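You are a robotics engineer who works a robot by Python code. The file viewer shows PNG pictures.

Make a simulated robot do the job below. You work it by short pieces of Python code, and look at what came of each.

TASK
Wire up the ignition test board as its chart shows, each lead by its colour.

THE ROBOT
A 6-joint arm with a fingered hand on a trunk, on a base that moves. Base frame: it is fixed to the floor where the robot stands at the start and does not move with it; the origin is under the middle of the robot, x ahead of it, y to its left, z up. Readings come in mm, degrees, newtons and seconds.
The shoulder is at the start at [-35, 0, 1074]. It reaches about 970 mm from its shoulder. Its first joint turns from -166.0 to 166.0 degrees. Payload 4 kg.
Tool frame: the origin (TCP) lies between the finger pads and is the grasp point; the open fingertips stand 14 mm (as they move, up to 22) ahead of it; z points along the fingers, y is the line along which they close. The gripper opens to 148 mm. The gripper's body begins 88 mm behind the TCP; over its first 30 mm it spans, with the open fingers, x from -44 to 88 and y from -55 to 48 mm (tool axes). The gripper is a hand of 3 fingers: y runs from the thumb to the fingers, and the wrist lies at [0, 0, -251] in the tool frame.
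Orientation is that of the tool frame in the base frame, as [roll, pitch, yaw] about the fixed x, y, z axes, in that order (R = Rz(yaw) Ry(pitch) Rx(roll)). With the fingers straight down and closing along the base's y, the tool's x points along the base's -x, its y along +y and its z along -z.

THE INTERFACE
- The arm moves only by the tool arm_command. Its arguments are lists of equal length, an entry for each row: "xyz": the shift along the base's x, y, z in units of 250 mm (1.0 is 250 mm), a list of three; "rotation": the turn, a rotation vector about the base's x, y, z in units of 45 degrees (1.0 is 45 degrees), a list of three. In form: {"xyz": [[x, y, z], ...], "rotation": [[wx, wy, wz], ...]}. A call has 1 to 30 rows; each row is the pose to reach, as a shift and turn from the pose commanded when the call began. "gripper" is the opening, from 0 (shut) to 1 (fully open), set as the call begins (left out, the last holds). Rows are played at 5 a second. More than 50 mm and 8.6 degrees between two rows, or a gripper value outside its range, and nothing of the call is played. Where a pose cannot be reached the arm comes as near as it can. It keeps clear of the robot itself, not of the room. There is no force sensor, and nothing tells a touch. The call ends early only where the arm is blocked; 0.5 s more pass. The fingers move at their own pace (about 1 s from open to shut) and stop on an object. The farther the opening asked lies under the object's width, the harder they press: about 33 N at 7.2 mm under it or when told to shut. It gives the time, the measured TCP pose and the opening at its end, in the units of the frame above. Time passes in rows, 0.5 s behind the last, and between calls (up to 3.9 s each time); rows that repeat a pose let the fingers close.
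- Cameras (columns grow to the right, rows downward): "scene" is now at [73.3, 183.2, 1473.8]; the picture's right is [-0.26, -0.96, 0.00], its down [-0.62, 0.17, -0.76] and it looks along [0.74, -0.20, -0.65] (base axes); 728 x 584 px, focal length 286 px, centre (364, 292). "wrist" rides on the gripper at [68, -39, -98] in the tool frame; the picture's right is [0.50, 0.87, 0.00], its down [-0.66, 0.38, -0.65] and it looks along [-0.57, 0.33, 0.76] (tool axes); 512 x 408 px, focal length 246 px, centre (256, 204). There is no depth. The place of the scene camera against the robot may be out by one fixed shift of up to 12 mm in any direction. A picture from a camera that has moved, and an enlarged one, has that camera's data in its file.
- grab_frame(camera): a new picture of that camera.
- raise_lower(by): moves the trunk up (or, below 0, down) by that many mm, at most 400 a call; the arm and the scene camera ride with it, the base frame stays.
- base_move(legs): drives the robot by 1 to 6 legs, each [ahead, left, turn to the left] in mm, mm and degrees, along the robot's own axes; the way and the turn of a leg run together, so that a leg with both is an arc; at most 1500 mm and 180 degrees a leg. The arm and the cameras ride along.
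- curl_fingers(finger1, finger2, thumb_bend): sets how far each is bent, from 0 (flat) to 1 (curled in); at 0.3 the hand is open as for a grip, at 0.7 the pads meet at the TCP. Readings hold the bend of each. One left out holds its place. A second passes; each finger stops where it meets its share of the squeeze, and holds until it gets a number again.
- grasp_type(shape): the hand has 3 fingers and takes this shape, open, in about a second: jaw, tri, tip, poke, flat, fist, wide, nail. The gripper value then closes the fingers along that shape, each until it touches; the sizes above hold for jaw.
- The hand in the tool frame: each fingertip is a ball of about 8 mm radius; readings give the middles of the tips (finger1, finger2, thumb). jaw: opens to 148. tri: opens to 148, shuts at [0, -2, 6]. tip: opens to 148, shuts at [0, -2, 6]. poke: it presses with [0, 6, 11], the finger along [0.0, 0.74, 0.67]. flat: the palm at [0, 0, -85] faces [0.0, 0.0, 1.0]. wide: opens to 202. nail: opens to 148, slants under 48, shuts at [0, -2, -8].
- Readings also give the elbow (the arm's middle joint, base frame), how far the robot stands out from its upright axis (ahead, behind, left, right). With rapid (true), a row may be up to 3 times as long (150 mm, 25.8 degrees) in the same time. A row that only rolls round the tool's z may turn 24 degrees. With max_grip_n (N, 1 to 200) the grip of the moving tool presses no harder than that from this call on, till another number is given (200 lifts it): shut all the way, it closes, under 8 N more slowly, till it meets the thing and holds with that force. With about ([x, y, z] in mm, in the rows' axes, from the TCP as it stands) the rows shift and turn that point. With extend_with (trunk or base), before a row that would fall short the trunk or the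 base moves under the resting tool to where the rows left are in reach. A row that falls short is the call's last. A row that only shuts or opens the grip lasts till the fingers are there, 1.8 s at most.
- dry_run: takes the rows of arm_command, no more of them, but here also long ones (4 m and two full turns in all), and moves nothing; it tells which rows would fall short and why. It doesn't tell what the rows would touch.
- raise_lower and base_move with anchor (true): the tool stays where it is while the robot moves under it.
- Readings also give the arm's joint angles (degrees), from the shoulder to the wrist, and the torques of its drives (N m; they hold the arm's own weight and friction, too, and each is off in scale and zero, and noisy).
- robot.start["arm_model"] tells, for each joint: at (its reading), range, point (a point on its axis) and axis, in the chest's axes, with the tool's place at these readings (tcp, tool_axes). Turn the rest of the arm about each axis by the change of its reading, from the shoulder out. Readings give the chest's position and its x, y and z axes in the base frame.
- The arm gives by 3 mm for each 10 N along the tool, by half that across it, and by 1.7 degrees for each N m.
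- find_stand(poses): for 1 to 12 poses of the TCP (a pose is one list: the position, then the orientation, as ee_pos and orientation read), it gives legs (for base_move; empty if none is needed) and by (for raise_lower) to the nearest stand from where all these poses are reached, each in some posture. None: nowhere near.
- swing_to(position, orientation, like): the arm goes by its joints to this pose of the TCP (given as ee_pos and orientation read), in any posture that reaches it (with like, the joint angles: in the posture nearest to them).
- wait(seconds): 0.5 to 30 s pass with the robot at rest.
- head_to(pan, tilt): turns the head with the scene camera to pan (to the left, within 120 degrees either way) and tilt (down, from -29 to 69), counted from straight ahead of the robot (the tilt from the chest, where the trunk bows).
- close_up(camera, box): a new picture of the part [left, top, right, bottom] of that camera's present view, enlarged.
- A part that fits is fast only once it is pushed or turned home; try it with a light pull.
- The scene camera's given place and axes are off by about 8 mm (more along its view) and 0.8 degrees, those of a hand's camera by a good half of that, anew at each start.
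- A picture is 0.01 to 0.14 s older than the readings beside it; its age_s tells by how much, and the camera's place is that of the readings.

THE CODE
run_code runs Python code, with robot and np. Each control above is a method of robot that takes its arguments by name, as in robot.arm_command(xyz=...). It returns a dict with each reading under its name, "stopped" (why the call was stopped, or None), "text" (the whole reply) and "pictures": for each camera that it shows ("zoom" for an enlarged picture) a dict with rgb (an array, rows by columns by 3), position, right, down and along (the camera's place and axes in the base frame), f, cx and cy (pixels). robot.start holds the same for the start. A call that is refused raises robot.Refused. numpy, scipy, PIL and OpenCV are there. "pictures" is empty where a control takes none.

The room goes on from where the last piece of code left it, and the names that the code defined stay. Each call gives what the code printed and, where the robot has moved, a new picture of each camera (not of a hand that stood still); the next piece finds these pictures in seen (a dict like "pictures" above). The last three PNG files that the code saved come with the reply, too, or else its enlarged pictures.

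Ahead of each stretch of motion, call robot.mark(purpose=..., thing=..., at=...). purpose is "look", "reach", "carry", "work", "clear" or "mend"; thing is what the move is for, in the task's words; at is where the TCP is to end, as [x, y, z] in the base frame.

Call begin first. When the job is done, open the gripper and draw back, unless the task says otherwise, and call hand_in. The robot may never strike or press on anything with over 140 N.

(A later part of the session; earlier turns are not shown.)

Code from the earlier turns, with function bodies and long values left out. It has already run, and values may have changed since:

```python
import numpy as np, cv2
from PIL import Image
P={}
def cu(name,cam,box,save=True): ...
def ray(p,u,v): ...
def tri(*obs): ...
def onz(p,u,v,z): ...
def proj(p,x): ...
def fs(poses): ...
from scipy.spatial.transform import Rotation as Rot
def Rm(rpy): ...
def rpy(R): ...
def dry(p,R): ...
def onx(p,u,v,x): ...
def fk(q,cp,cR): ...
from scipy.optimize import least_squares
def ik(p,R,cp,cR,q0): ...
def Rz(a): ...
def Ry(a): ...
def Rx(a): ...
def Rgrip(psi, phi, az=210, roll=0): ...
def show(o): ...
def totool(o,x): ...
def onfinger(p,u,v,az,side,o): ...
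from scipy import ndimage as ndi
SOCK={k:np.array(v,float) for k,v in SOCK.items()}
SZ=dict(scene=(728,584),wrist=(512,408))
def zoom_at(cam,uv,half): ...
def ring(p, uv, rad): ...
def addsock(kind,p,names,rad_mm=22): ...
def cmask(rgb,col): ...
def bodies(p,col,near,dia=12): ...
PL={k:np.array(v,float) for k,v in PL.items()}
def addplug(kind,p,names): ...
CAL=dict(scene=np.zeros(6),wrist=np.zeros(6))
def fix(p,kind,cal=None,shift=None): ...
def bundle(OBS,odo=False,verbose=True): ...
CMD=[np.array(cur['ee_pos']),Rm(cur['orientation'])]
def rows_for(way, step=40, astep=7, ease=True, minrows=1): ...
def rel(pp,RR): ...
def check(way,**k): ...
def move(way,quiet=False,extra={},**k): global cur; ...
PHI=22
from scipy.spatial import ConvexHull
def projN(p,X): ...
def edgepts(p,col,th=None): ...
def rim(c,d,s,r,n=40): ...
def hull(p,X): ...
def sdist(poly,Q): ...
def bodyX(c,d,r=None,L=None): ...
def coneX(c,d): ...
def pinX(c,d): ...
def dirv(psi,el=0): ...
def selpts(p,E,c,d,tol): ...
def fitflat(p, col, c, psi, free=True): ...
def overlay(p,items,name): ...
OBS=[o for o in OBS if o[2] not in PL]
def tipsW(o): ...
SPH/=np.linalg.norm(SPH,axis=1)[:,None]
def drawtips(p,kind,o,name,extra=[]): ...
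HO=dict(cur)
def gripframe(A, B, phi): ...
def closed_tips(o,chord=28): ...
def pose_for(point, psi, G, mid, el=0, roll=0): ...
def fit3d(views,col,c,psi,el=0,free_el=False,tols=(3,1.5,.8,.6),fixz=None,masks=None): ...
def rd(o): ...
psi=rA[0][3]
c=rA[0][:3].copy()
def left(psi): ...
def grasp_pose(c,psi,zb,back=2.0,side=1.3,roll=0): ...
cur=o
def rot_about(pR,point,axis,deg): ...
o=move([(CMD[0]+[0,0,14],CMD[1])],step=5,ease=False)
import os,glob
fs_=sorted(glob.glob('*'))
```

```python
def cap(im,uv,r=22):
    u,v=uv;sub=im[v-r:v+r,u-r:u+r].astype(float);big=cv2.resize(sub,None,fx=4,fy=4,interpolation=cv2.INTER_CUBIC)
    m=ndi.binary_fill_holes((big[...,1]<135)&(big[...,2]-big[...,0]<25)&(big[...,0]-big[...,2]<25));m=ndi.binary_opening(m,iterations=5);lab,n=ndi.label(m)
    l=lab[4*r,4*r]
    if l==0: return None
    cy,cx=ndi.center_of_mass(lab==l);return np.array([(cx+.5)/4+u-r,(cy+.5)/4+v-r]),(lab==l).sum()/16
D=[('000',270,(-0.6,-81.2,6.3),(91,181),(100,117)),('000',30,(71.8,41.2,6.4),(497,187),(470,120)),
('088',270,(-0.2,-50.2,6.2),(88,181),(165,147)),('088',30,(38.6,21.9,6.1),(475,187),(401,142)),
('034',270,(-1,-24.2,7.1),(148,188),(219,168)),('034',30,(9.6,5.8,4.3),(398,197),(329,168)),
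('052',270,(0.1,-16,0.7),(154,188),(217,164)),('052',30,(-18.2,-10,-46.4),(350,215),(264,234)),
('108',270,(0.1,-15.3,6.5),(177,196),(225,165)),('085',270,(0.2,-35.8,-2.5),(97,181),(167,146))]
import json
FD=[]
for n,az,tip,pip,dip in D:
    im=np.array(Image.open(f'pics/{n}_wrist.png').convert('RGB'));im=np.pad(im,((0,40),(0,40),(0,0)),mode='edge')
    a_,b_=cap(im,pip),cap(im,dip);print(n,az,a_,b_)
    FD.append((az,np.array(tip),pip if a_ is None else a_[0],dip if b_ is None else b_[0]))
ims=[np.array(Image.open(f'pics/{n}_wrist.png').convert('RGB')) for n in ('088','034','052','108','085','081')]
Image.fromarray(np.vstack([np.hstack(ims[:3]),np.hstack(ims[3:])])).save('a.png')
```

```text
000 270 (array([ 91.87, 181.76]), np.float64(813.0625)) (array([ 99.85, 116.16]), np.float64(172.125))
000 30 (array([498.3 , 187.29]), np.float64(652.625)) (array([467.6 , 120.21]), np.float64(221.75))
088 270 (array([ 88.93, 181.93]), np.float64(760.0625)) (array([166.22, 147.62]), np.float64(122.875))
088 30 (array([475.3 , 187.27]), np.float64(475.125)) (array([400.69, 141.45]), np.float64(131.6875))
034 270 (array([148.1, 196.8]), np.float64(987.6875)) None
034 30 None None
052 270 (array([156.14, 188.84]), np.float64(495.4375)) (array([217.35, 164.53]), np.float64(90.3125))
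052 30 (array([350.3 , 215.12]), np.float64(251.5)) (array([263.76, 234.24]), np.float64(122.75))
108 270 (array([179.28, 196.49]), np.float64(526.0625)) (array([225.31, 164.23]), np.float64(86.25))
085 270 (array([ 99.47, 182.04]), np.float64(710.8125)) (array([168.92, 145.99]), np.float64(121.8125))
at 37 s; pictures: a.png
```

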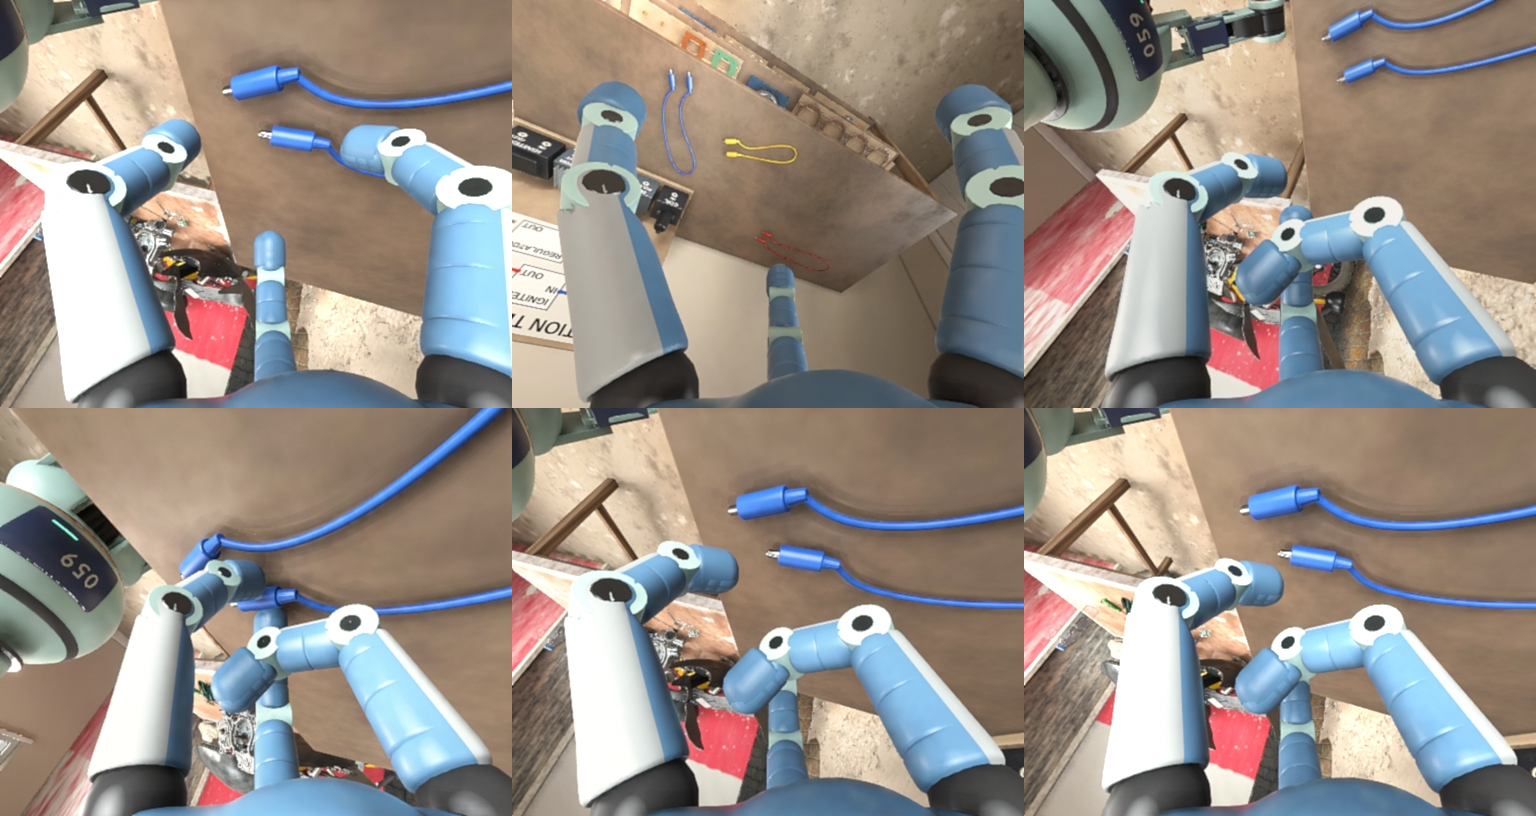

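```python
D[4]=('040',)+D[4][1:];D[5]=('040',)+D[5][1:]
FD=[]
for n,az,tip,pip,dip in D:
    im=np.array(Image.open(f'pics/{n}_wrist.png').convert('RGB'));im=np.pad(im,((0,40),(0,40),(0,0)),mode='edge')
    a_,b_=cap(im,pip),cap(im,dip)
    FD.append((az,np.array(tip),np.array(pip) if a_ is None else a_[0],np.array(dip) if b_ is None else b_[0]))
print(FD[4],FD[5])
cs=[]
for p,o in ((P['w0'],robot.start),(P['h_w'],HO),(P['w6p'],cur)):
    R=Rm(o['orientation']);cs.append(R.T@np.array([p['right'],p['down'],p['along']]).T)
RC=Rot.from_matrix(cs).mean().as_matrix();print(RC.T.round(4).tolist())
def toolcam(cal,p=None):
    q=dict(position=np.array([68,-39.2,-98.]),right=RC[:,0],down=RC[:,1],along=RC[:,2],f=246.3,cx=256,cy=204)
    if p is not None: q.update(f=p['f'],cx=p['cx'],cy=p['cy'],rgb=p['rgb'])
    return fix(q,'wrist',cal)
def fing(g,a,az,lat):
    rb,zb,L1,L2,L3=g[:5]
    e=np.array([np.cos(np.radians(az)),np.sin(np.radians(az)),0]);n=np.array([-e[1],e[0],0]);z=np.array([0,0,1.])
    dv=lambda t:-e*np.sin(np.radians(t))+z*np.cos(np.radians(t))
    P1=rb*e+zb*z+L1*dv(a[0])+n*lat*.5;P2=P1+L2*dv(a[1])+n*lat*.3;P3=P2+L3*dv(a[2])+n*lat*.2
    return P1,P2,P3,n
def ff(x):
    cam=toolcam(x[:6]);g=x[6:13];r=[]
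    for i,(az,tip,pip,dip) in enumerate(FD):
        n=np.array([-np.sin(np.radians(az)),np.cos(np.radians(az)),0])
        P1,P2,P3,n=fing(g,x[13+3*i:16+3*i],az,tip@n);s=np.sign(n@cam['position'])
        r+=list((proj(cam,P1+s*n*g[5])-pip)/1.2)+list((proj(cam,P2+s*n*g[6])-dip)/.7)+list((P3-tip)/.4)
    r+=list(x[:3]/5)+[(x[3]-0)/.2,(x[4]+.33)/.2,(x[5]+.08)/.2]
    return np.array(r)
a0=[]
for az,tip,_,_ in FD:
    r_=np.hypot(*tip[:2])
    a0+=[-10,15,35] if tip[2]>-10 and r_<60 else ([-35,-20,0] if tip[2]>-10 else [5,75,140])
s=least_squares(ff,np.r_[CAL['wrist'],36,-90,50,32,25,11,10,a0]);print(s.cost,s.x[:6],s.x[6:13]);print(s.x[13:].reshape(-1,3));print(np.sqrt(np.diag(np.linalg.inv(s.jac.T@s.jac)))[:13]);print(s.fun[:-6].reshape(-1,7).round(1))
FX=s.x
```

```text
(270, array([ -1. , -24.2,   7.1]), array([150.77, 187.56]), array([219.19, 168.26])) (30, array([9.6, 5.8, 4.3]), array([397.94, 197.63]), array([329.46, 168.24]))
[[0.4997, 0.8662, -0.0004], [-0.6561, 0.3782, -0.653], [-0.5655, 0.3266, 0.7573]]
14.19338279621656 [-9.61  0.4  -2.19 -0.   -0.25 -0.63] [ 38.62 -89.17  49.65  34.45  22.46   9.94   8.38]
[[-34.07 -21.52  -5.44]
 [-34.25 -18.97 -12.88]
 [-34.82  19.3   13.69]
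 [-29.18   8.83  36.36]
 [-16.95  33.44  26.34]
 [ -7.57  26.81  53.74]
 [-15.53  29.17  58.  ]
 [  9.52  77.02 128.38]
 [ -7.49  22.53  48.61]
 [-32.32  17.2   58.4 ]]
[0.45 1.34 0.92 0.2  0.19 0.09 1.79 4.87 5.06 0.96 0.88 2.07 2.02]
[[ 0.1  1.  -0.3  1.2 -0.  -0.   0.2]
 [ 0.  -1.1 -0.1 -0.3 -0.  -0.  -0.1]
 [ 0.2  0.3  0.2 -0.3  0.  -0.2 -0.7]
 [ 0.2 -1.   0.1 -0.2 -0.3 -0.2  0.5]
 [ 0.2  1.5 -1.   1.   0.   0.1  0.3]
 [-0.6  0.1  0.2  0.7  0.6  0.4 -0.5]
 [-0.2  0.2  0.5 -0.4 -0.  -0.2 -0.1]
 [ 0.2  0.1 -0.1 -0.1 -0.  -0.  -0. ]
 [-0.3 -1.1  0.2 -0.8  0.   0.7  0.6]
 [-0.4 -0.   0.6 -0.8  0.  -0.1 -0.1]]
at 37 s; pictures: none, as the robot has not moved
```

```python
CW=FX[:6].copy()
def cover(h,tip,az,beta):
    Rr,rho,aend,boff,tilt=h
    e=np.array([np.cos(np.radians(az)),np.sin(np.radians(az)),0]);z=np.array([0,0,1.]);t=np.radians(beta+tilt)
    d=-e*np.sin(t)+z*np.cos(t);pad=-e*np.cos(t)-z*np.sin(t)
    end=np.array(tip)+aend*d-boff*pad
    X=[rim(end,d,-rho+rho*np.sin(k),Rr-rho+rho*np.cos(k),32) for k in np.linspace(0,np.pi/2,8)]+[rim(end,d,-19,Rr,32)]
    return np.vstack(X),d,pad,end
sil=[(P['h_w'],(0.2,-19.1,0.5),270,57,[(170,73),(220,80),(270,90),(300,101),(322,125),(335,160),(340,200),(335,232),(318,255),(290,270),(250,277),(200,277)]),
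(P['h_w2'],(-18.2,-10,-46.4),30,128.4,[(190,104),(150,141),(110,182),(88,212),(78,250),(83,295),(105,332),(135,358),(175,370),(215,361),(255,331),(300,285)]),
(P['w5p'],(0.1,-15.3,6.5),270,48.6,[(185,108),(215,110),(238,120),(252,138),(258,160),(255,185),(245,200),(225,209),(195,213)])]
def fc(h):
    r=[]
    for p,tip,az,be,pts_ in sil:
        cam=toolcam(CW,p);X=cover(h,tip,az,be)[0];sc=cam['f']/((np.array(tip)-cam['position'])@cam['along'])
        r+=list(sdist(hull(cam,X),np.array(pts_,float))/sc)
    return np.array(r)
s=least_squares(fc,[10.5,8,8,2.5,0]);print(s.x,s.fun.round(1));HC=s.x
ims=[]
for p,tip,az,be,pts_ in sil:
    cam=toolcam(CW,p);im=p['rgb'].copy()
    for X,colr in ((cover(HC,tip,az,be)[0],(0,255,0)),(np.array(tip)+8*SPH,(255,0,0))):
        cv2.polylines(im,[((hull(cam,X)-.5)*16).round().astype(np.int32)],True,colr,1,cv2.LINE_AA,4)
    ims.append(im)
Image.fromarray(np.hstack(ims)).save('a.png')
# plug against the thumb at t=32.3 (tool frame -> level frame)
Rg=grasp_pose(c,psi,860.3)[1]
cam=toolcam(CW,P['w5p'])
def inframe(cam,R,t):
    q=dict(cam);q['position']=t+R@cam['position']
    for k in('right','down','along'): q[k]=R@cam[k]
    return q
q=inframe(cam,Rg,-Rg@np.array([0.1,-15.3,6.5]))
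def notfinger(E): return E[:,1]>np.interp(E[:,0],[160,225,245,262,275],[222,214,204,186,100])
r=fit3d([q],'blue',np.array([-5,-16,-5.]),psi,tols=(4,2,1,.6));print(r)
overlay(q,[(r[0][:3],dirv(r[0][3]))],'b')
X=(cover(HC,(0.1,-15.3,6.5),270,48.6)[0]-np.array([0.1,-15.3,6.5]))@Rg.T;print('cover bottom',X[:,2].min())
```

```text
[10.36  7.23  6.52  2.19 -1.14] [ 0.2  0.  -0.4 -0.3 -0.5 -0.7 -0.1  0.4  0.5  0.1  0.1 -0.1  1.5  0.8
  0.8  0.4  0.1  0.5  0.8  0.6 -0.3 -1.  -0.7 -0.5 -0.4 -0.7 -0.6 -0.4
  0.   0.7  0.9  0.5  0.1]
(array([  -6.91,  -20.57,   -5.93, -176.77,   -0.  ]), np.float64(0.20484769495735525), [192])
cover bottom -9.857399869520155
at 37 s; pictures: a.png, b.png
```

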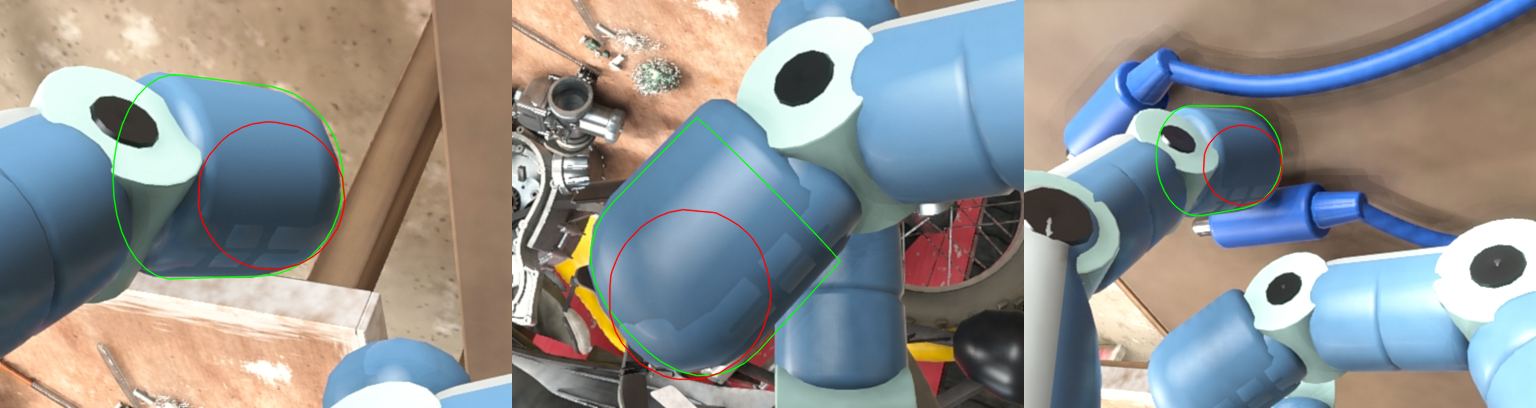

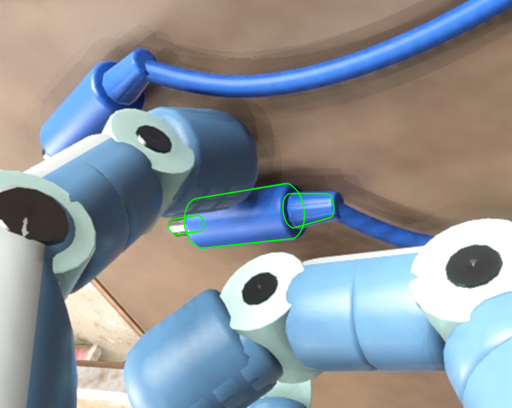

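```python
def contact(phi,beta,az,side,roll=0,lift=0,hc=None):
    Gx,_=gripframe([0,-15,6],[-13,7.5,6],phi);R=Rx(roll)@Gx.T
    X=cover(HC if hc is None else hc,(0,0,0),az,beta)[0]@R.T;zb=X[:,2].min()
    Y=X[:,1:]*[side,1];Y=Y[ConvexHull(Y).vertices]
    zc=zb+6.15-lift
    for y in np.arange(20,0,-.02):
        if sdist(Y,np.array([[y,zc]]))[0]<6.15: break
    g=(sdist(Y,np.array([[y,zc-.2]]))[0]-sdist(Y,np.array([[y,zc+.2]]))[0])/.4
    return round(-zb,1),round(y,1),round(np.degrees(np.arcsin(g)),1)
for phi in (0,22,40,-22,-40):
    print(phi,[(b,contact(phi,b,270,1)) for b in (20,35,48,65,90)])
print(contact(22,48.6,270,1,7),contact(22,35,150,-1,7))
```

```text
0 [(20, (np.float64(8.2), np.float64(14.0), np.float64(15.5))), (35, (np.float64(9.6), np.float64(13.5), np.float64(17.2))), (48, (np.float64(10.6), np.float64(13.1), np.float64(22.6))), (65, (np.float64(11.7), np.float64(13.0), np.float64(19.8))), (90, (np.float64(12.5), np.float64(13.8), np.float64(13.4)))]
22 [(20, (np.float64(7.9), np.float64(14.0), np.float64(14.2))), (35, (np.float64(8.9), np.float64(13.5), np.float64(16.2))), (48, (np.float64(9.9), np.float64(13.0), np.float64(19.0))), (65, (np.float64(11.0), np.float64(12.7), np.float64(23.7))), (90, (np.float64(12.1), np.float64(13.5), np.float64(14.6)))]
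40 [(20, (np.float64(8.2), np.float64(13.9), np.float64(16.4))), (35, (np.float64(8.8), np.float64(13.5), np.float64(17.6))), (48, (np.float64(9.5), np.float64(13.0), np.float64(19.3))), (65, (np.float64(10.4), np.float64(12.6), np.float64(24.9))), (90, (np.float64(11.5), np.float64(13.3), np.float64(18.9)))]
-22 [(20, (np.float64(9.5), np.float64(13.9), np.float64(13.7))), (35, (np.float64(10.5), np.float64(13.5), np.float64(18.2))), (48, (np.float64(11.3), np.float64(13.2), np.float64(18.4))), (65, (np.float64(12.1), np.float64(13.2), np.float64(15.8))), (90, (np.float64(14.3), np.float64(13.5), np.float64(18.7)))]
-40 [(20, (np.float64(10.4), np.float64(13.8), np.float64(14.6))), (35, (np.float64(11.2), np.float64(13.5), np.float64(15.0))), (48, (np.float64(11.7), np.float64(13.3), np.float64(16.8))), (65, (np.float64(12.1), np.float64(13.4), np.float64(13.0))), (90, (np.float64(15.4), np.float64(13.2), np.float64(20.2)))]
(np.float64(10.4), np.float64(12.6), np.float64(24.5)) (np.float64(8.3), np.float64(13.9), np.float64(12.3))
at 37 s; pictures: none, as the robot has not moved
```

```python
import inspect
def bundle2(OBS,odo=True,verbose=True):
    names=sorted(set(o[2] for o in OBS if o[2] not in SOCK));sk=list(SOCK)
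    x0=np.r_[CAL['scene'],CW,823,0,886,848,[SOCK[k][1] for k in sk],np.concatenate([PL0[n][:2] for n in names]),0,0,0]
    pics=[];
    for o_ in OBS:
        key=(o_[0],tuple(np.round(o_[1]['position'],1)))
        if key not in pics: pics.append(key)
    n0=len(x0);x0=np.r_[x0,np.zeros(3*len(pics))]
    def unpack(x):
        L={k:np.array([x[12]+x[13]*(x[16+i]+300)/100,x[16+i],x[14]]) for i,k in enumerate(sk)}
        for i,n in enumerate(names): L[n]=np.array([x[23+2*i],x[24+2*i],x[15]+6.15])
        return dict(scene=x[:6],wrist=x[6:12]),L
    def f(x):
        C,L=unpack(x);r=[]
        for kind,p,n,uv in OBS:
            start=p['position'][1]>100 if kind=='scene' else abs(p['position'][2]-1470.1)<.3 and p['position'][0]<300
            j=pics.index((kind,tuple(np.round(p['position'],1))))
            q=fix(p,kind,C[kind],x[n0+3*j:n0+3*j+3]+(np.r_[x[n0-3:n0-1],0] if (odo and start) else 0))
            sc=q['f']/((L[n]-q['position'])@q['along'])
            r+=list((proj(q,L[n])-uv)/sc/0.4)
        r+=list(x[:3]/7)+list(x[3:6]/.6)+list((x[6:9]-CW[:3])/[.5,1.2,.9])+list((x[9:12]-CW[3:])/[.4,.4,.15])+list(x[n0-3:n0]/4)+list(x[n0:]/.7)
        return np.array(r)
    s=least_squares(f,x0,loss='soft_l1',f_scale=2);C,L=unpack(s.x)
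    if verbose:
        print('cost',s.cost,'scene',C['scene'],'wrist',C['wrist'],'table',s.x[15],'odo',s.x[n0-3:n0-1],'skew',s.x[13])
        for k,v in L.items(): print(k,v)
    return C,L,s.x
PL0=dict(PL)
C2,L2,x2=bundle2(OBS)
def edgepts(p,col,th=None):
    f=p['rgb'].astype(float);r,g,b=f[...,0],f[...,1],f[...,2];k=3
    if col=='blue': s=b-r;t0=45;inn=(b-g)/(b+10)>.36
    elif col=='yellow': s=(np.minimum(r,g*1.15)-b)/(r+20);t0=.52;inn=s>.6
    else: s=(r-g)/(r+g+20);t0=.33;inn=s>.42
    big=(cv2.resize(s,None,fx=k,fy=k,interpolation=cv2.INTER_LINEAR)>(th or t0)).astype(np.uint8)
    cs,_=cv2.findContours(big,cv2.RETR_LIST,cv2.CHAIN_APPROX_NONE)
    cs=[c[:,0,:] for c in cs if len(c)>60]
    E=(np.vstack(cs)[::3]+.5)/k
    near=ndi.binary_dilation(inn,iterations=4)
    return E[near[E[:,1].astype(int),E[:,0].astype(int)]]
CAL.update(C2);SOCK.update({k:L2[k] for k in SOCK});PL.update({k:L2[k] for k in PL});ZP=L2['bA'][2]
qw=fix(P['w6p'],'wrist');qs=fix(P['s6h'],'scene')
for q,nm in ((qw,'b'),(qs,'a')):
    r=fit3d([q],'blue',np.array([525,-228,ZP]),-168,fixz=ZP,tols=(5,3,1.5,.8));r2=fit3d([q],'blue',PL['bB'],-158,fixz=ZP);print(r,r2)
    overlay(q,[(r[0][:3],dirv(r[0][3])),(r2[0][:3],dirv(r2[0][3]))],nm)
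```

```text
cost 9.25542905320185 scene [-0.34  8.4   4.42  0.5  -0.09 -0.83] wrist [-9.36  0.52 -2.52  0.19  0.17 -0.57] table 849.5791688029105 odo [ 0.89 -0.15] skew -1.0449751350669618
coil [ 817.95 -130.76  890.31]
pulse [ 818.83 -215.05  890.31]
charge [ 819.46 -275.21  890.31]
rin [ 820.2  -346.43  890.31]
rout [ 820.73 -396.68  890.31]
iin [ 821.45 -465.78  890.31]
iout [ 822.   -517.96  890.31]
bA [ 518.64 -236.68  855.73]
bB [ 503.44 -200.06  855.73]
rA [897.21 210.77 855.73]
rB [857.28 214.32 855.73]
yA [624.39 -36.2  855.73]
yB [589.78 -55.46 855.73]
(array([ 525.62, -226.59,  855.72, -172.2 ,    0.  ]), np.float64(0.15907857092980868), [111]) (array([ 503.26, -199.42,  855.72, -158.41,   -0.  ]), np.float64(0.10767129292751386), [118])
(array([ 525.95, -227.06,  855.73, -172.72,    0.  ]), np.float64(0.1461049329226611), [164]) (array([ 503.22, -199.79,  855.73, -157.14,    0.  ]), np.float64(0.1283488859848868), [113])
at 37 s; pictures: b.png, a.png
```

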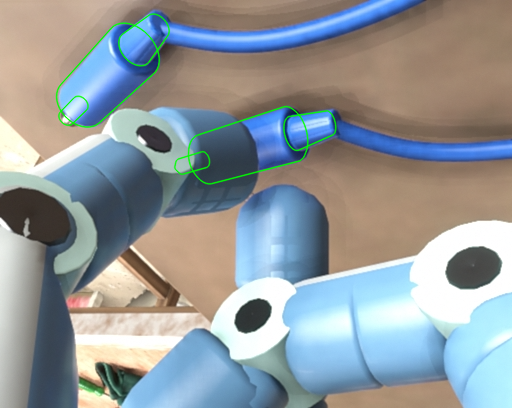

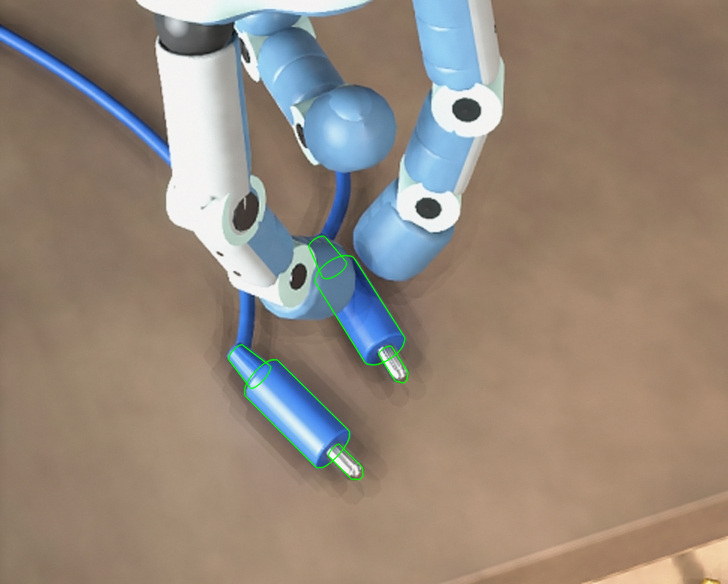

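```python
A=np.array([0.1,-15.3,6.5]);B=np.array([-12.8,8.0,8.6]);G,mid=gripframe(A,B,PHI)
TABLE=849.6
def grasp_pose(c,psi,zb=None,back=1.0,lat=14.5,roll=0):
    pt=np.r_[c[:2],zb or TABLE+10.2]-back*dirv(psi)-lat*left(psi)
    return pose_for(pt,psi,G,A,roll=roll)
c=np.array([525.8,-226.8,ZP]);psi=-172.5
p,R=grasp_pose(c,psi)
CMD[0]=CMD[0]+np.array([1.0,.7,0.])
robot.mark(purpose='mend',thing='blue lead, first plug',at=list(map(float,p)))
o=robot.curl_fingers(finger2=0.60);rd(o)
o=move([(p+[0,0,9],R),(p,R)],step=5,astep=3);print(tipsW(o))
P['w6p']=cu('b','wrist',[180,110,350,270]);P['s6h']=cu('a','scene',[365,345,445,410])
```

```text
38.3 [1.0, 0.62, 0.35] [[-18.4, -10.3, -45.4], [-20.1, 10.6, 6.7], [0.1, -15.3, 6.5]]
t 39.7 pos [536.0, -225.7, 864.1] err [-0.11 -1.89  0.06] aerr [-0.06 -0.16 -0.36] 
 q [-0.7, 30.9, 0.0, 98.9, -8.1, 62.0, 58.7] tips [[-18.4, -10.3, -45.4], [-21.9, 12.5, 6.7], [0.2, -15.3, 4.9]] [1.0, 0.6, 0.35] base [130.3, -196.4, -0.2] chest [69.9, -199.0, 1079.1]
[[ 532.83 -222.33  913.94]
 [ 524.83 -249.28  864.38]
 [ 525.52 -213.86  861.26]]
at 40 s; pictures: scene, wrist, b.png, a.png
```

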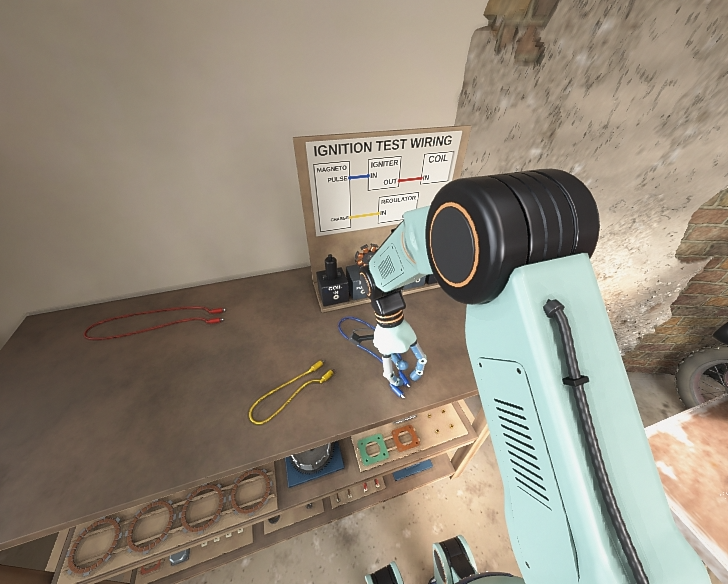

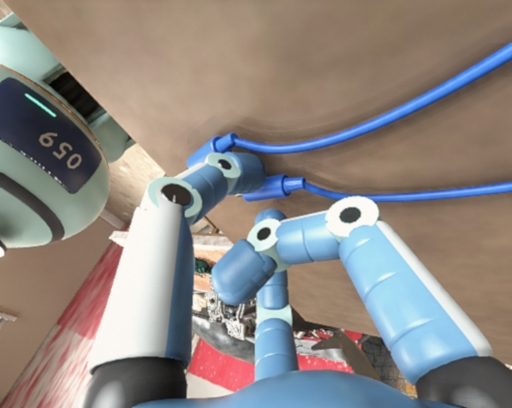

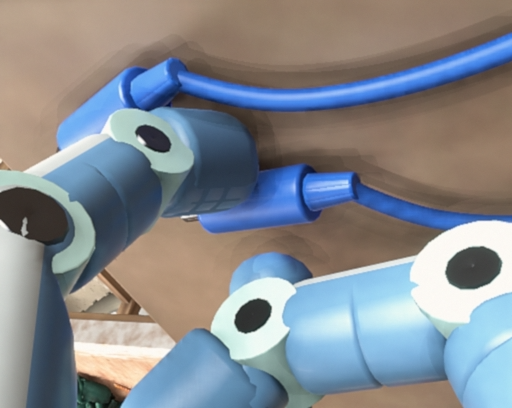

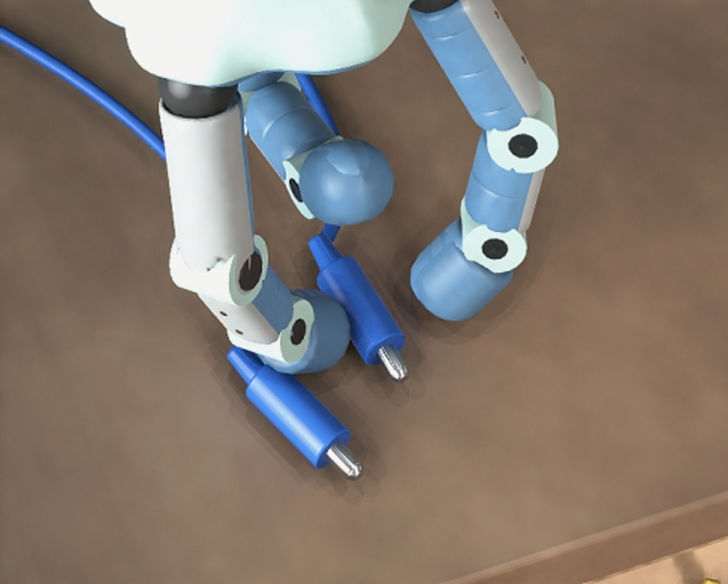

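```python
W0=P['w6p']
o=robot.curl_fingers(finger2=0.72);rd(o)
o=robot.wait(seconds=0.8);rd(o);cur=o;print(o['ee_pos'],tipsW(o))
P['w6p']=cu('b','wrist',[180,110,350,270]);P['s6h']=cu('a','scene',[365,345,445,410])
Image.fromarray(np.dstack([W0['rgb'][...,1],P['w6p']['rgb'][...,1],P['w6p']['rgb'][...,1]])).save('c.png')
```

```text
40.9 [1.0, 0.69, 0.35] [[-18.4, -10.3, -45.4], [-8.5, 5.3, 5.5], [0.6, -15.9, 6.3]]
41.8 [1.0, 0.69, 0.35] [[-18.4, -10.3, -45.4], [-8.5, 5.3, 5.5], [0.6, -15.9, 6.3]]
[536.8, -224.3, 863.9] [[ 533.56 -220.99  913.74]
 [ 531.69 -234.17  861.26]
 [ 525.77 -211.92  859.68]]
at 42 s; pictures: scene, wrist, b.png, a.png, c.png
```

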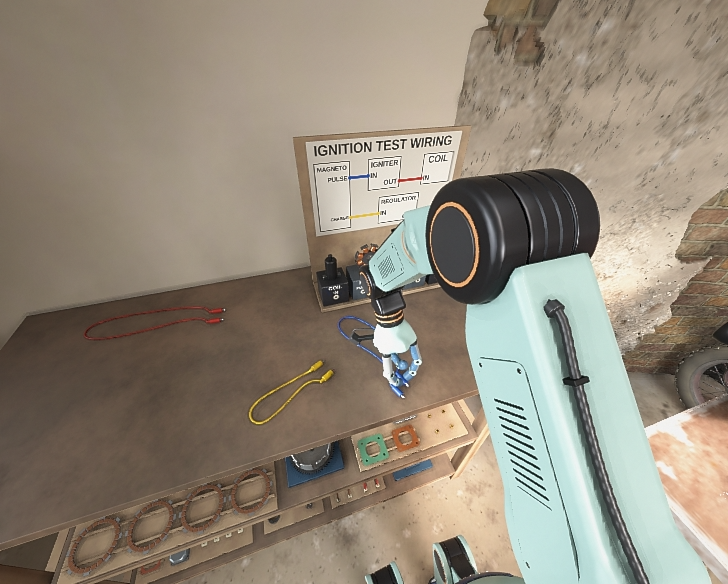

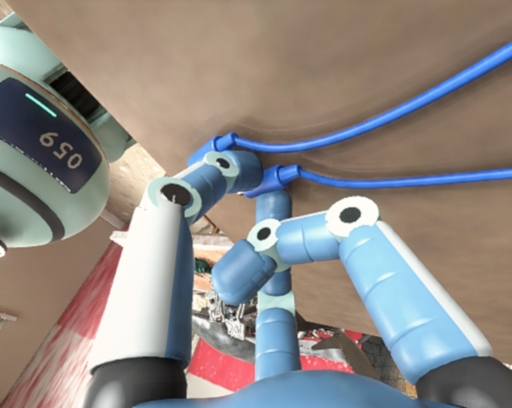

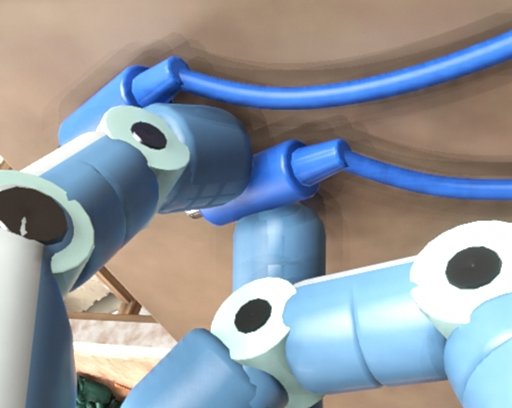

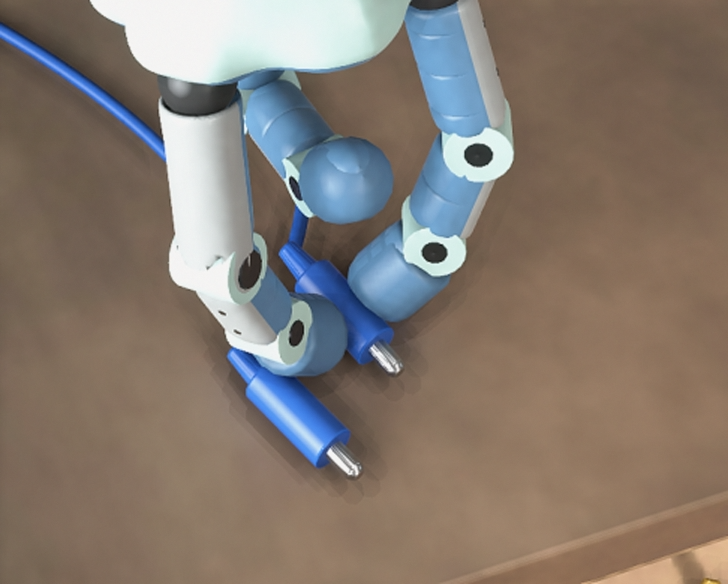

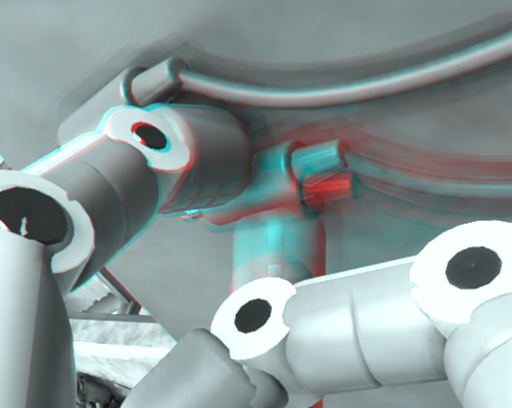

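```python
W0=P['w6p']
robot.mark(purpose='carry',thing='blue lead, first plug',at=list(map(float,CMD[0]+[0,0,10])))
o=move([(CMD[0]+[0,0,10],CMD[1])],step=5,ease=False);print(tipsW(o))
P['w6p']=cu('b','wrist',[180,110,350,270]);P['s6h']=cu('a','scene',[365,345,445,410])
Image.fromarray(np.dstack([W0['rgb'][...,1],P['w6p']['rgb'][...,1],P['w6p']['rgb'][...,1]])).save('c.png')
```

```text
t 42.4 pos [536.5, -222.7, 873.6] err [ 0.39  1.11 -0.44] aerr [-0.07 -0.29 -0.32] 
 q [-0.8, 29.8, 0.0, 98.8, -7.9, 63.1, 58.6] tips [[-18.4, -10.3, -45.4], [-3.7, 2.7, 3.3], [-0.7, -13.2, 4.6]] [1.0, 0.72, 0.68] base [130.3, -196.4, -0.2] chest [69.8, -198.9, 1079.1]
[[ 533.21 -219.32  923.44]
 [ 534.18 -227.43  871.57]
 [ 526.68 -213.04  871.09]]
at 42 s; pictures: scene, wrist, b.png, a.png, c.png
```

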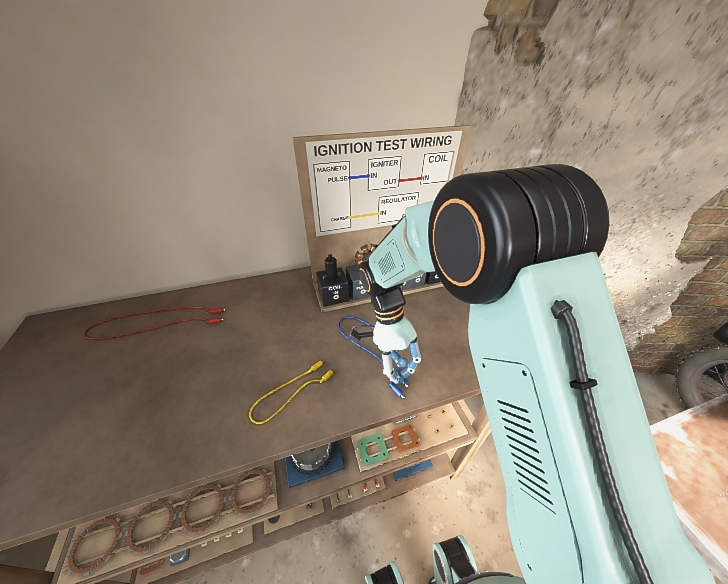

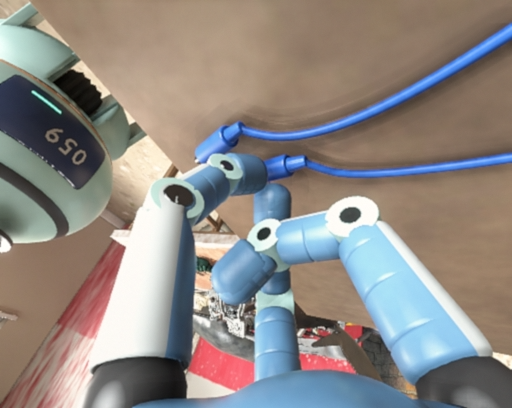

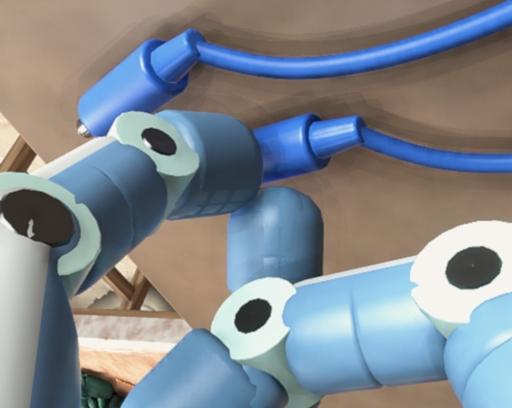

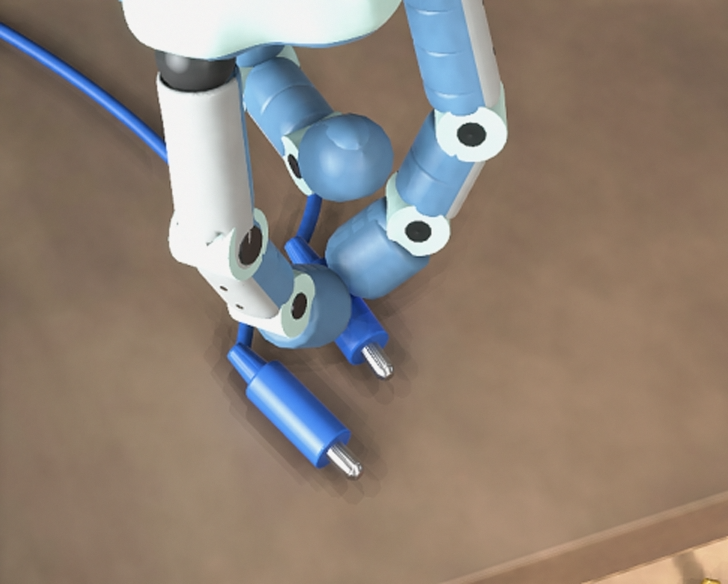

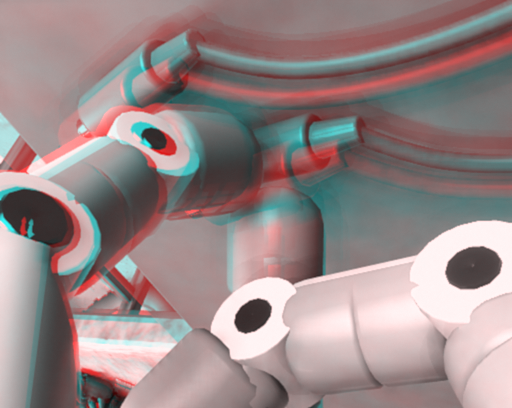

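```python
robot.mark(purpose='mend',thing='blue lead, first plug',at=[524,-224,915])
Rv=Rgrip(-165,0,az=180)
w=[(CMD[0]+[-3,0,22],CMD[1]),([524,-224,915],Rv)];check(w)
o=move(w)
o=robot.grasp_type(shape='nail');rd(o);print(o['finger_gap'])
o=robot.arm_command(xyz=[[0,0,-.01],[0,0,-.02],[0,0,-.03],[0,0,-.04],[0,0,-.05],[0,0,-.06]],rotation=[[0,0,0]]*6,gripper=22/148);CMD[0]=CMD[0]+[0,0,-15];show(o);cur=o
P['n_w']=cu('b','wrist',[120,60,420,300]);P['n_s']=cu('a','scene',[355,320,455,410])
```

```text
7 rows every row is in reach
fingertips at the last pose, as now bent (base frame): [[503.0, -219.0, 960.0], [520.0, -227.0, 912.0], [520.0, -212.0, 910.0]]
q min [-1. 12. 99. -8. 40. 58.  0.] max [  4.  28. 118.   1.  65.  71.   0.] end [  4.  12. 118.   1.  40.  71.   0.] maxstep 5.489070434445544
t 44.1 pos [524.1, -224.2, 915.2] err [ 0.1 -0.2  0.2] aerr [ 0.22 -0.04  0.1 ] 
 q [3.6, 12.1, 0.0, 118.6, 1.0, 39.5, 70.6] tips [[-18.4, -10.3, -45.4], [-3.4, 1.0, 1.5], [-0.7, -13.2, 4.6]] [1.0, 0.73, 0.68] base [130.3, -196.5, -0.2] chest [69.7, -198.9, 1079.1]
45.0 [0.34, 0.31, 0.32] [[64.2, 37.8, 9.4], [-67.8, 40.4, 7.8], [0.7, -80.0, 6.6]]
140.2
stopped : None
time : 46.8
ee_pos : [524.3, -225.5, 900.7]
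orientation : [-179.8, 0.0, 15.2]
finger_gap : 49.7
bend : [0.64, 0.63, 0.46]
fingertips : [[24.0, 13.9, -8.7], [-23.7, 13.8, -6.7], [-0.1, -38.3, 0.5]]
joint angles : [3.6, 14.0, 0.0, 118.9, 1.1, 37.4, 70.4]
robot x, y, heading : [130.3, -196.4, -0.2]
stands out : [471.0, 302.0, 356.0, 260.0]
chest position : [69.9, -198.9, 1079.1]
at 47 s; pictures: scene, wrist, b.png, a.png
```

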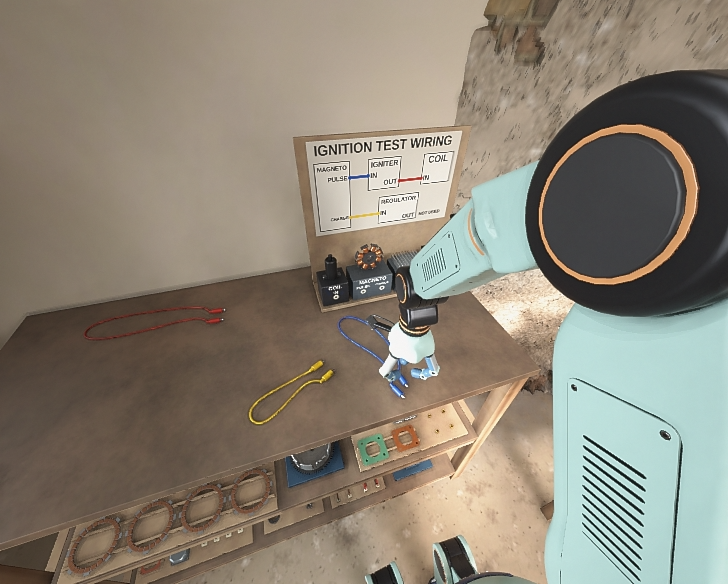

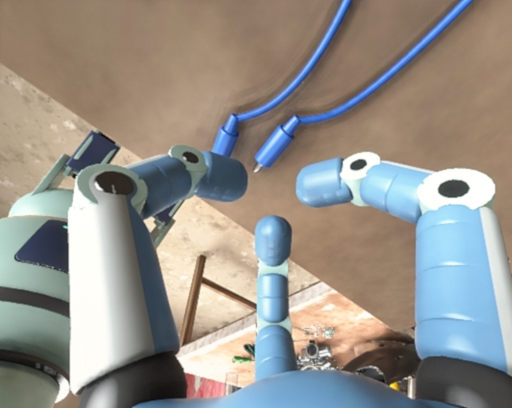

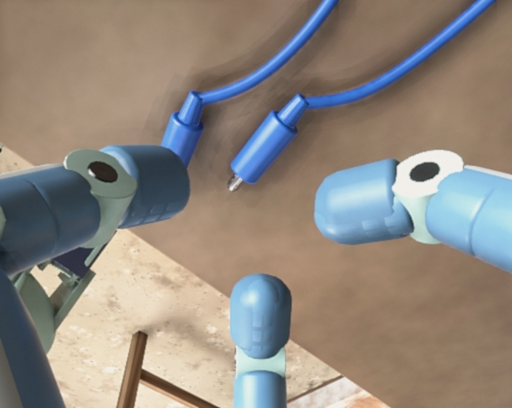

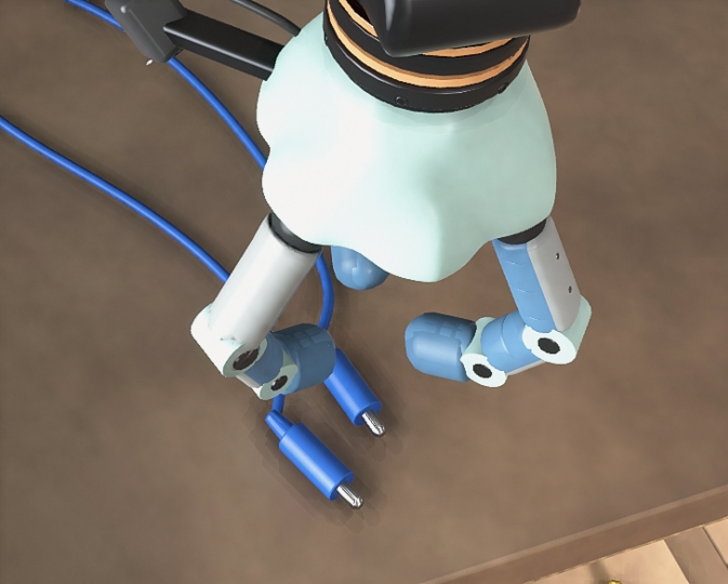

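```python
o=robot.wait(seconds=1.0);show(o);cur=o
P['n_w']=cu('b','wrist',[170,100,370,260]);P['n_s']=cu('a','scene',[370,335,450,400])
```

```text
stopped : None
time : 48.3
ee_pos : [524.3, -225.5, 900.8]
orientation : [-179.8, -0.1, 15.2]
finger_gap : 21.5
bend : [0.7, 0.7, 0.57]
fingertips : [[15.4, 8.9, -8.1], [-16.0, 9.1, -7.6], [-0.5, -19.0, -7.9]]
joint angles : [3.6, 13.9, 0.0, 118.9, 1.1, 37.4, 70.4]
robot x, y, heading : [130.3, -196.4, -0.2]
stands out : [471.0, 302.0, 356.0, 260.0]
chest position : [69.9, -198.9, 1079.1]
at 48 s; pictures: scene, wrist, b.png, a.png
```

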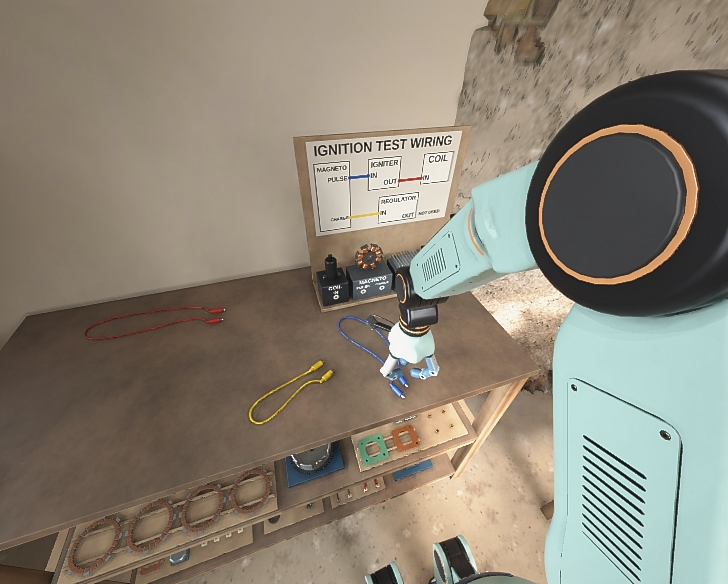

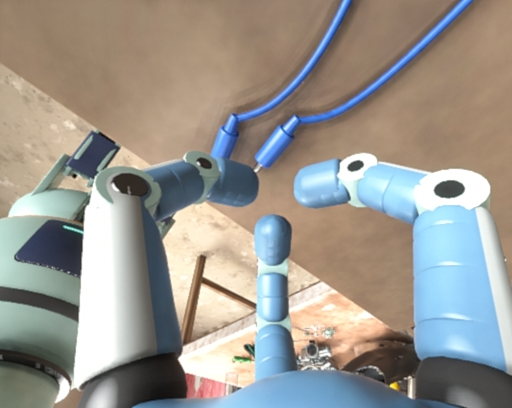

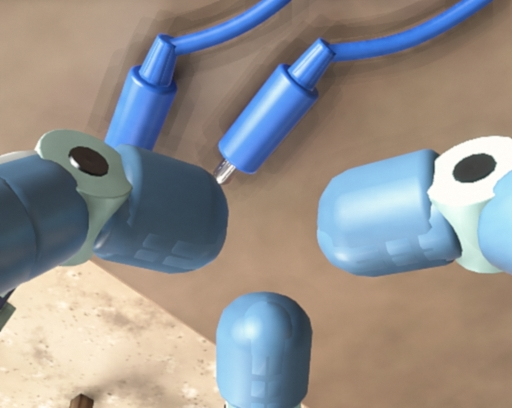

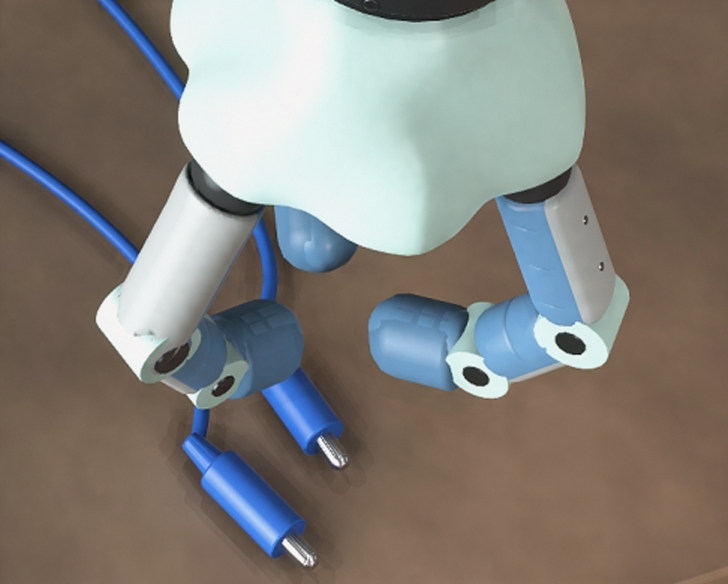

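```python
def see_plug(col,c0,psi0,cams=('wrist','scene'),name=None,fixz=True,half=None,tols=(5,3,1.5,.8)):
    out=[]
    for cam in cams:
        full=robot.grab_frame(camera=cam)['pictures'][cam];q=fix(full,cam);uv=proj(q,c0)
        sc=q['f']/((c0-q['position'])@q['along']);h=max(48*sc,SZ[cam][0]/12)
        q=fix(zoom_at(cam,uv,h),cam)
        try:
            r=fit3d([q],col,np.array(c0,float),psi0,fixz=c0[2] if fixz else None,tols=tols)
        except Exception as e:
            print(cam,'fail',e);Image.fromarray(q['rgb']).save('b.png' if cam=='wrist' else 'a.png');continue
        print(cam,r[0],round(r[1],2),r[2]);overlay(q,[(r[0][:3],dirv(r[0][3]))],'b' if cam=='wrist' else 'a');out.append(r[0])
    return out
rr=see_plug('blue',np.array([526,-224,ZP]),-168)
```

```text
wrist [ 529.08 -223.55  855.73 -168.73    0.  ] 0.09 [165]
scene [ 527.57 -221.93  855.73 -168.4    -0.  ] 0.14 [104]
at 48 s; pictures: b.png, a.png
```

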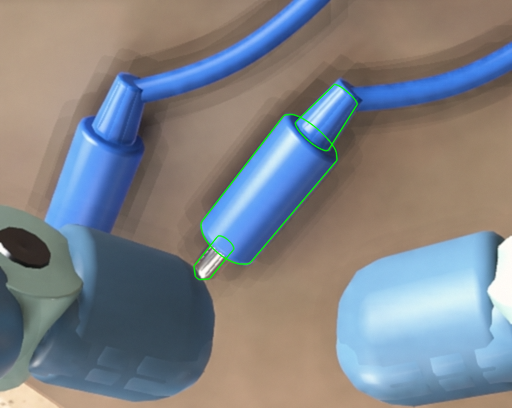

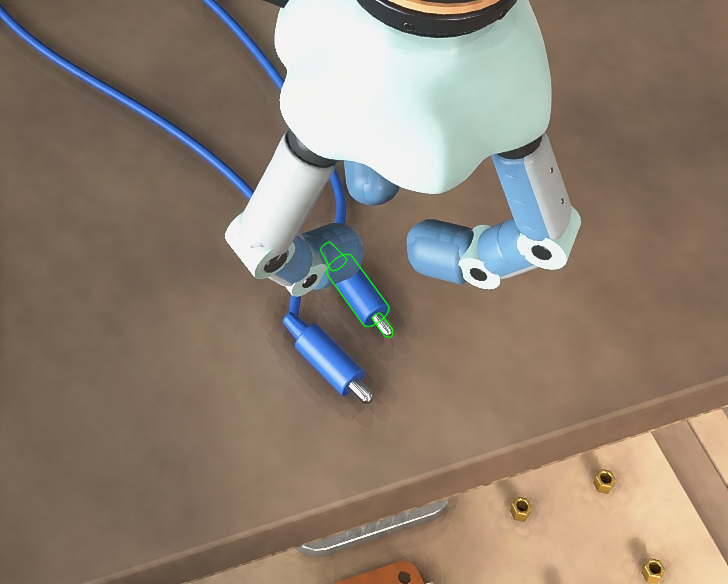

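```python
c=np.array([528.3,-222.7,ZP]);psi=-168.5
A=np.array([0.0,-15.0,6.2]);B=np.array([-13.8,8.0,6.6]);G,mid=gripframe(A,B,PHI)
p,R=grasp_pose(c,psi,zb=859.0,lat=14.7)
robot.mark(purpose='mend',thing='blue lead, first plug',at=list(map(float,p)))
o=robot.grasp_type(shape='jaw');rd(o)
o=move([(p+[0,0,32],R)],astep=4,extra=dict(gripper=0.09,max_grip_n=200))
o=robot.curl_fingers(finger1=1.0,finger2=0.605);rd(o);cur=o
```

```text
49.2 [0.31, 0.31, 0.32] [[69.7, 39.1, 5.9], [-69.9, 40.3, 6.8], [-0.4, -80.7, 6.5]]
t 51.8 pos [537.0, -218.7, 892.8] err [-1.25  0.   -1.23] aerr [ 0.02  0.06 -0.22] 
 q [-0.3, 28.4, 0.0, 97.5, -5.4, 66.2, 51.0] tips [[6.9, 4.5, 2.5], [-7.8, 3.1, 3.1], [0.3, -13.0, 4.4]] [0.71, 0.71, 0.65] base [130.3, -196.4, -0.2] chest [69.9, -199.0, 1079.1]
53.1 [0.94, 0.6, 0.68] [[-19.2, -10.3, -34.1], [-22.7, 13.0, 5.5], [0.6, -15.0, 6.1]]
at 53 s; pictures: scene, wrist
```

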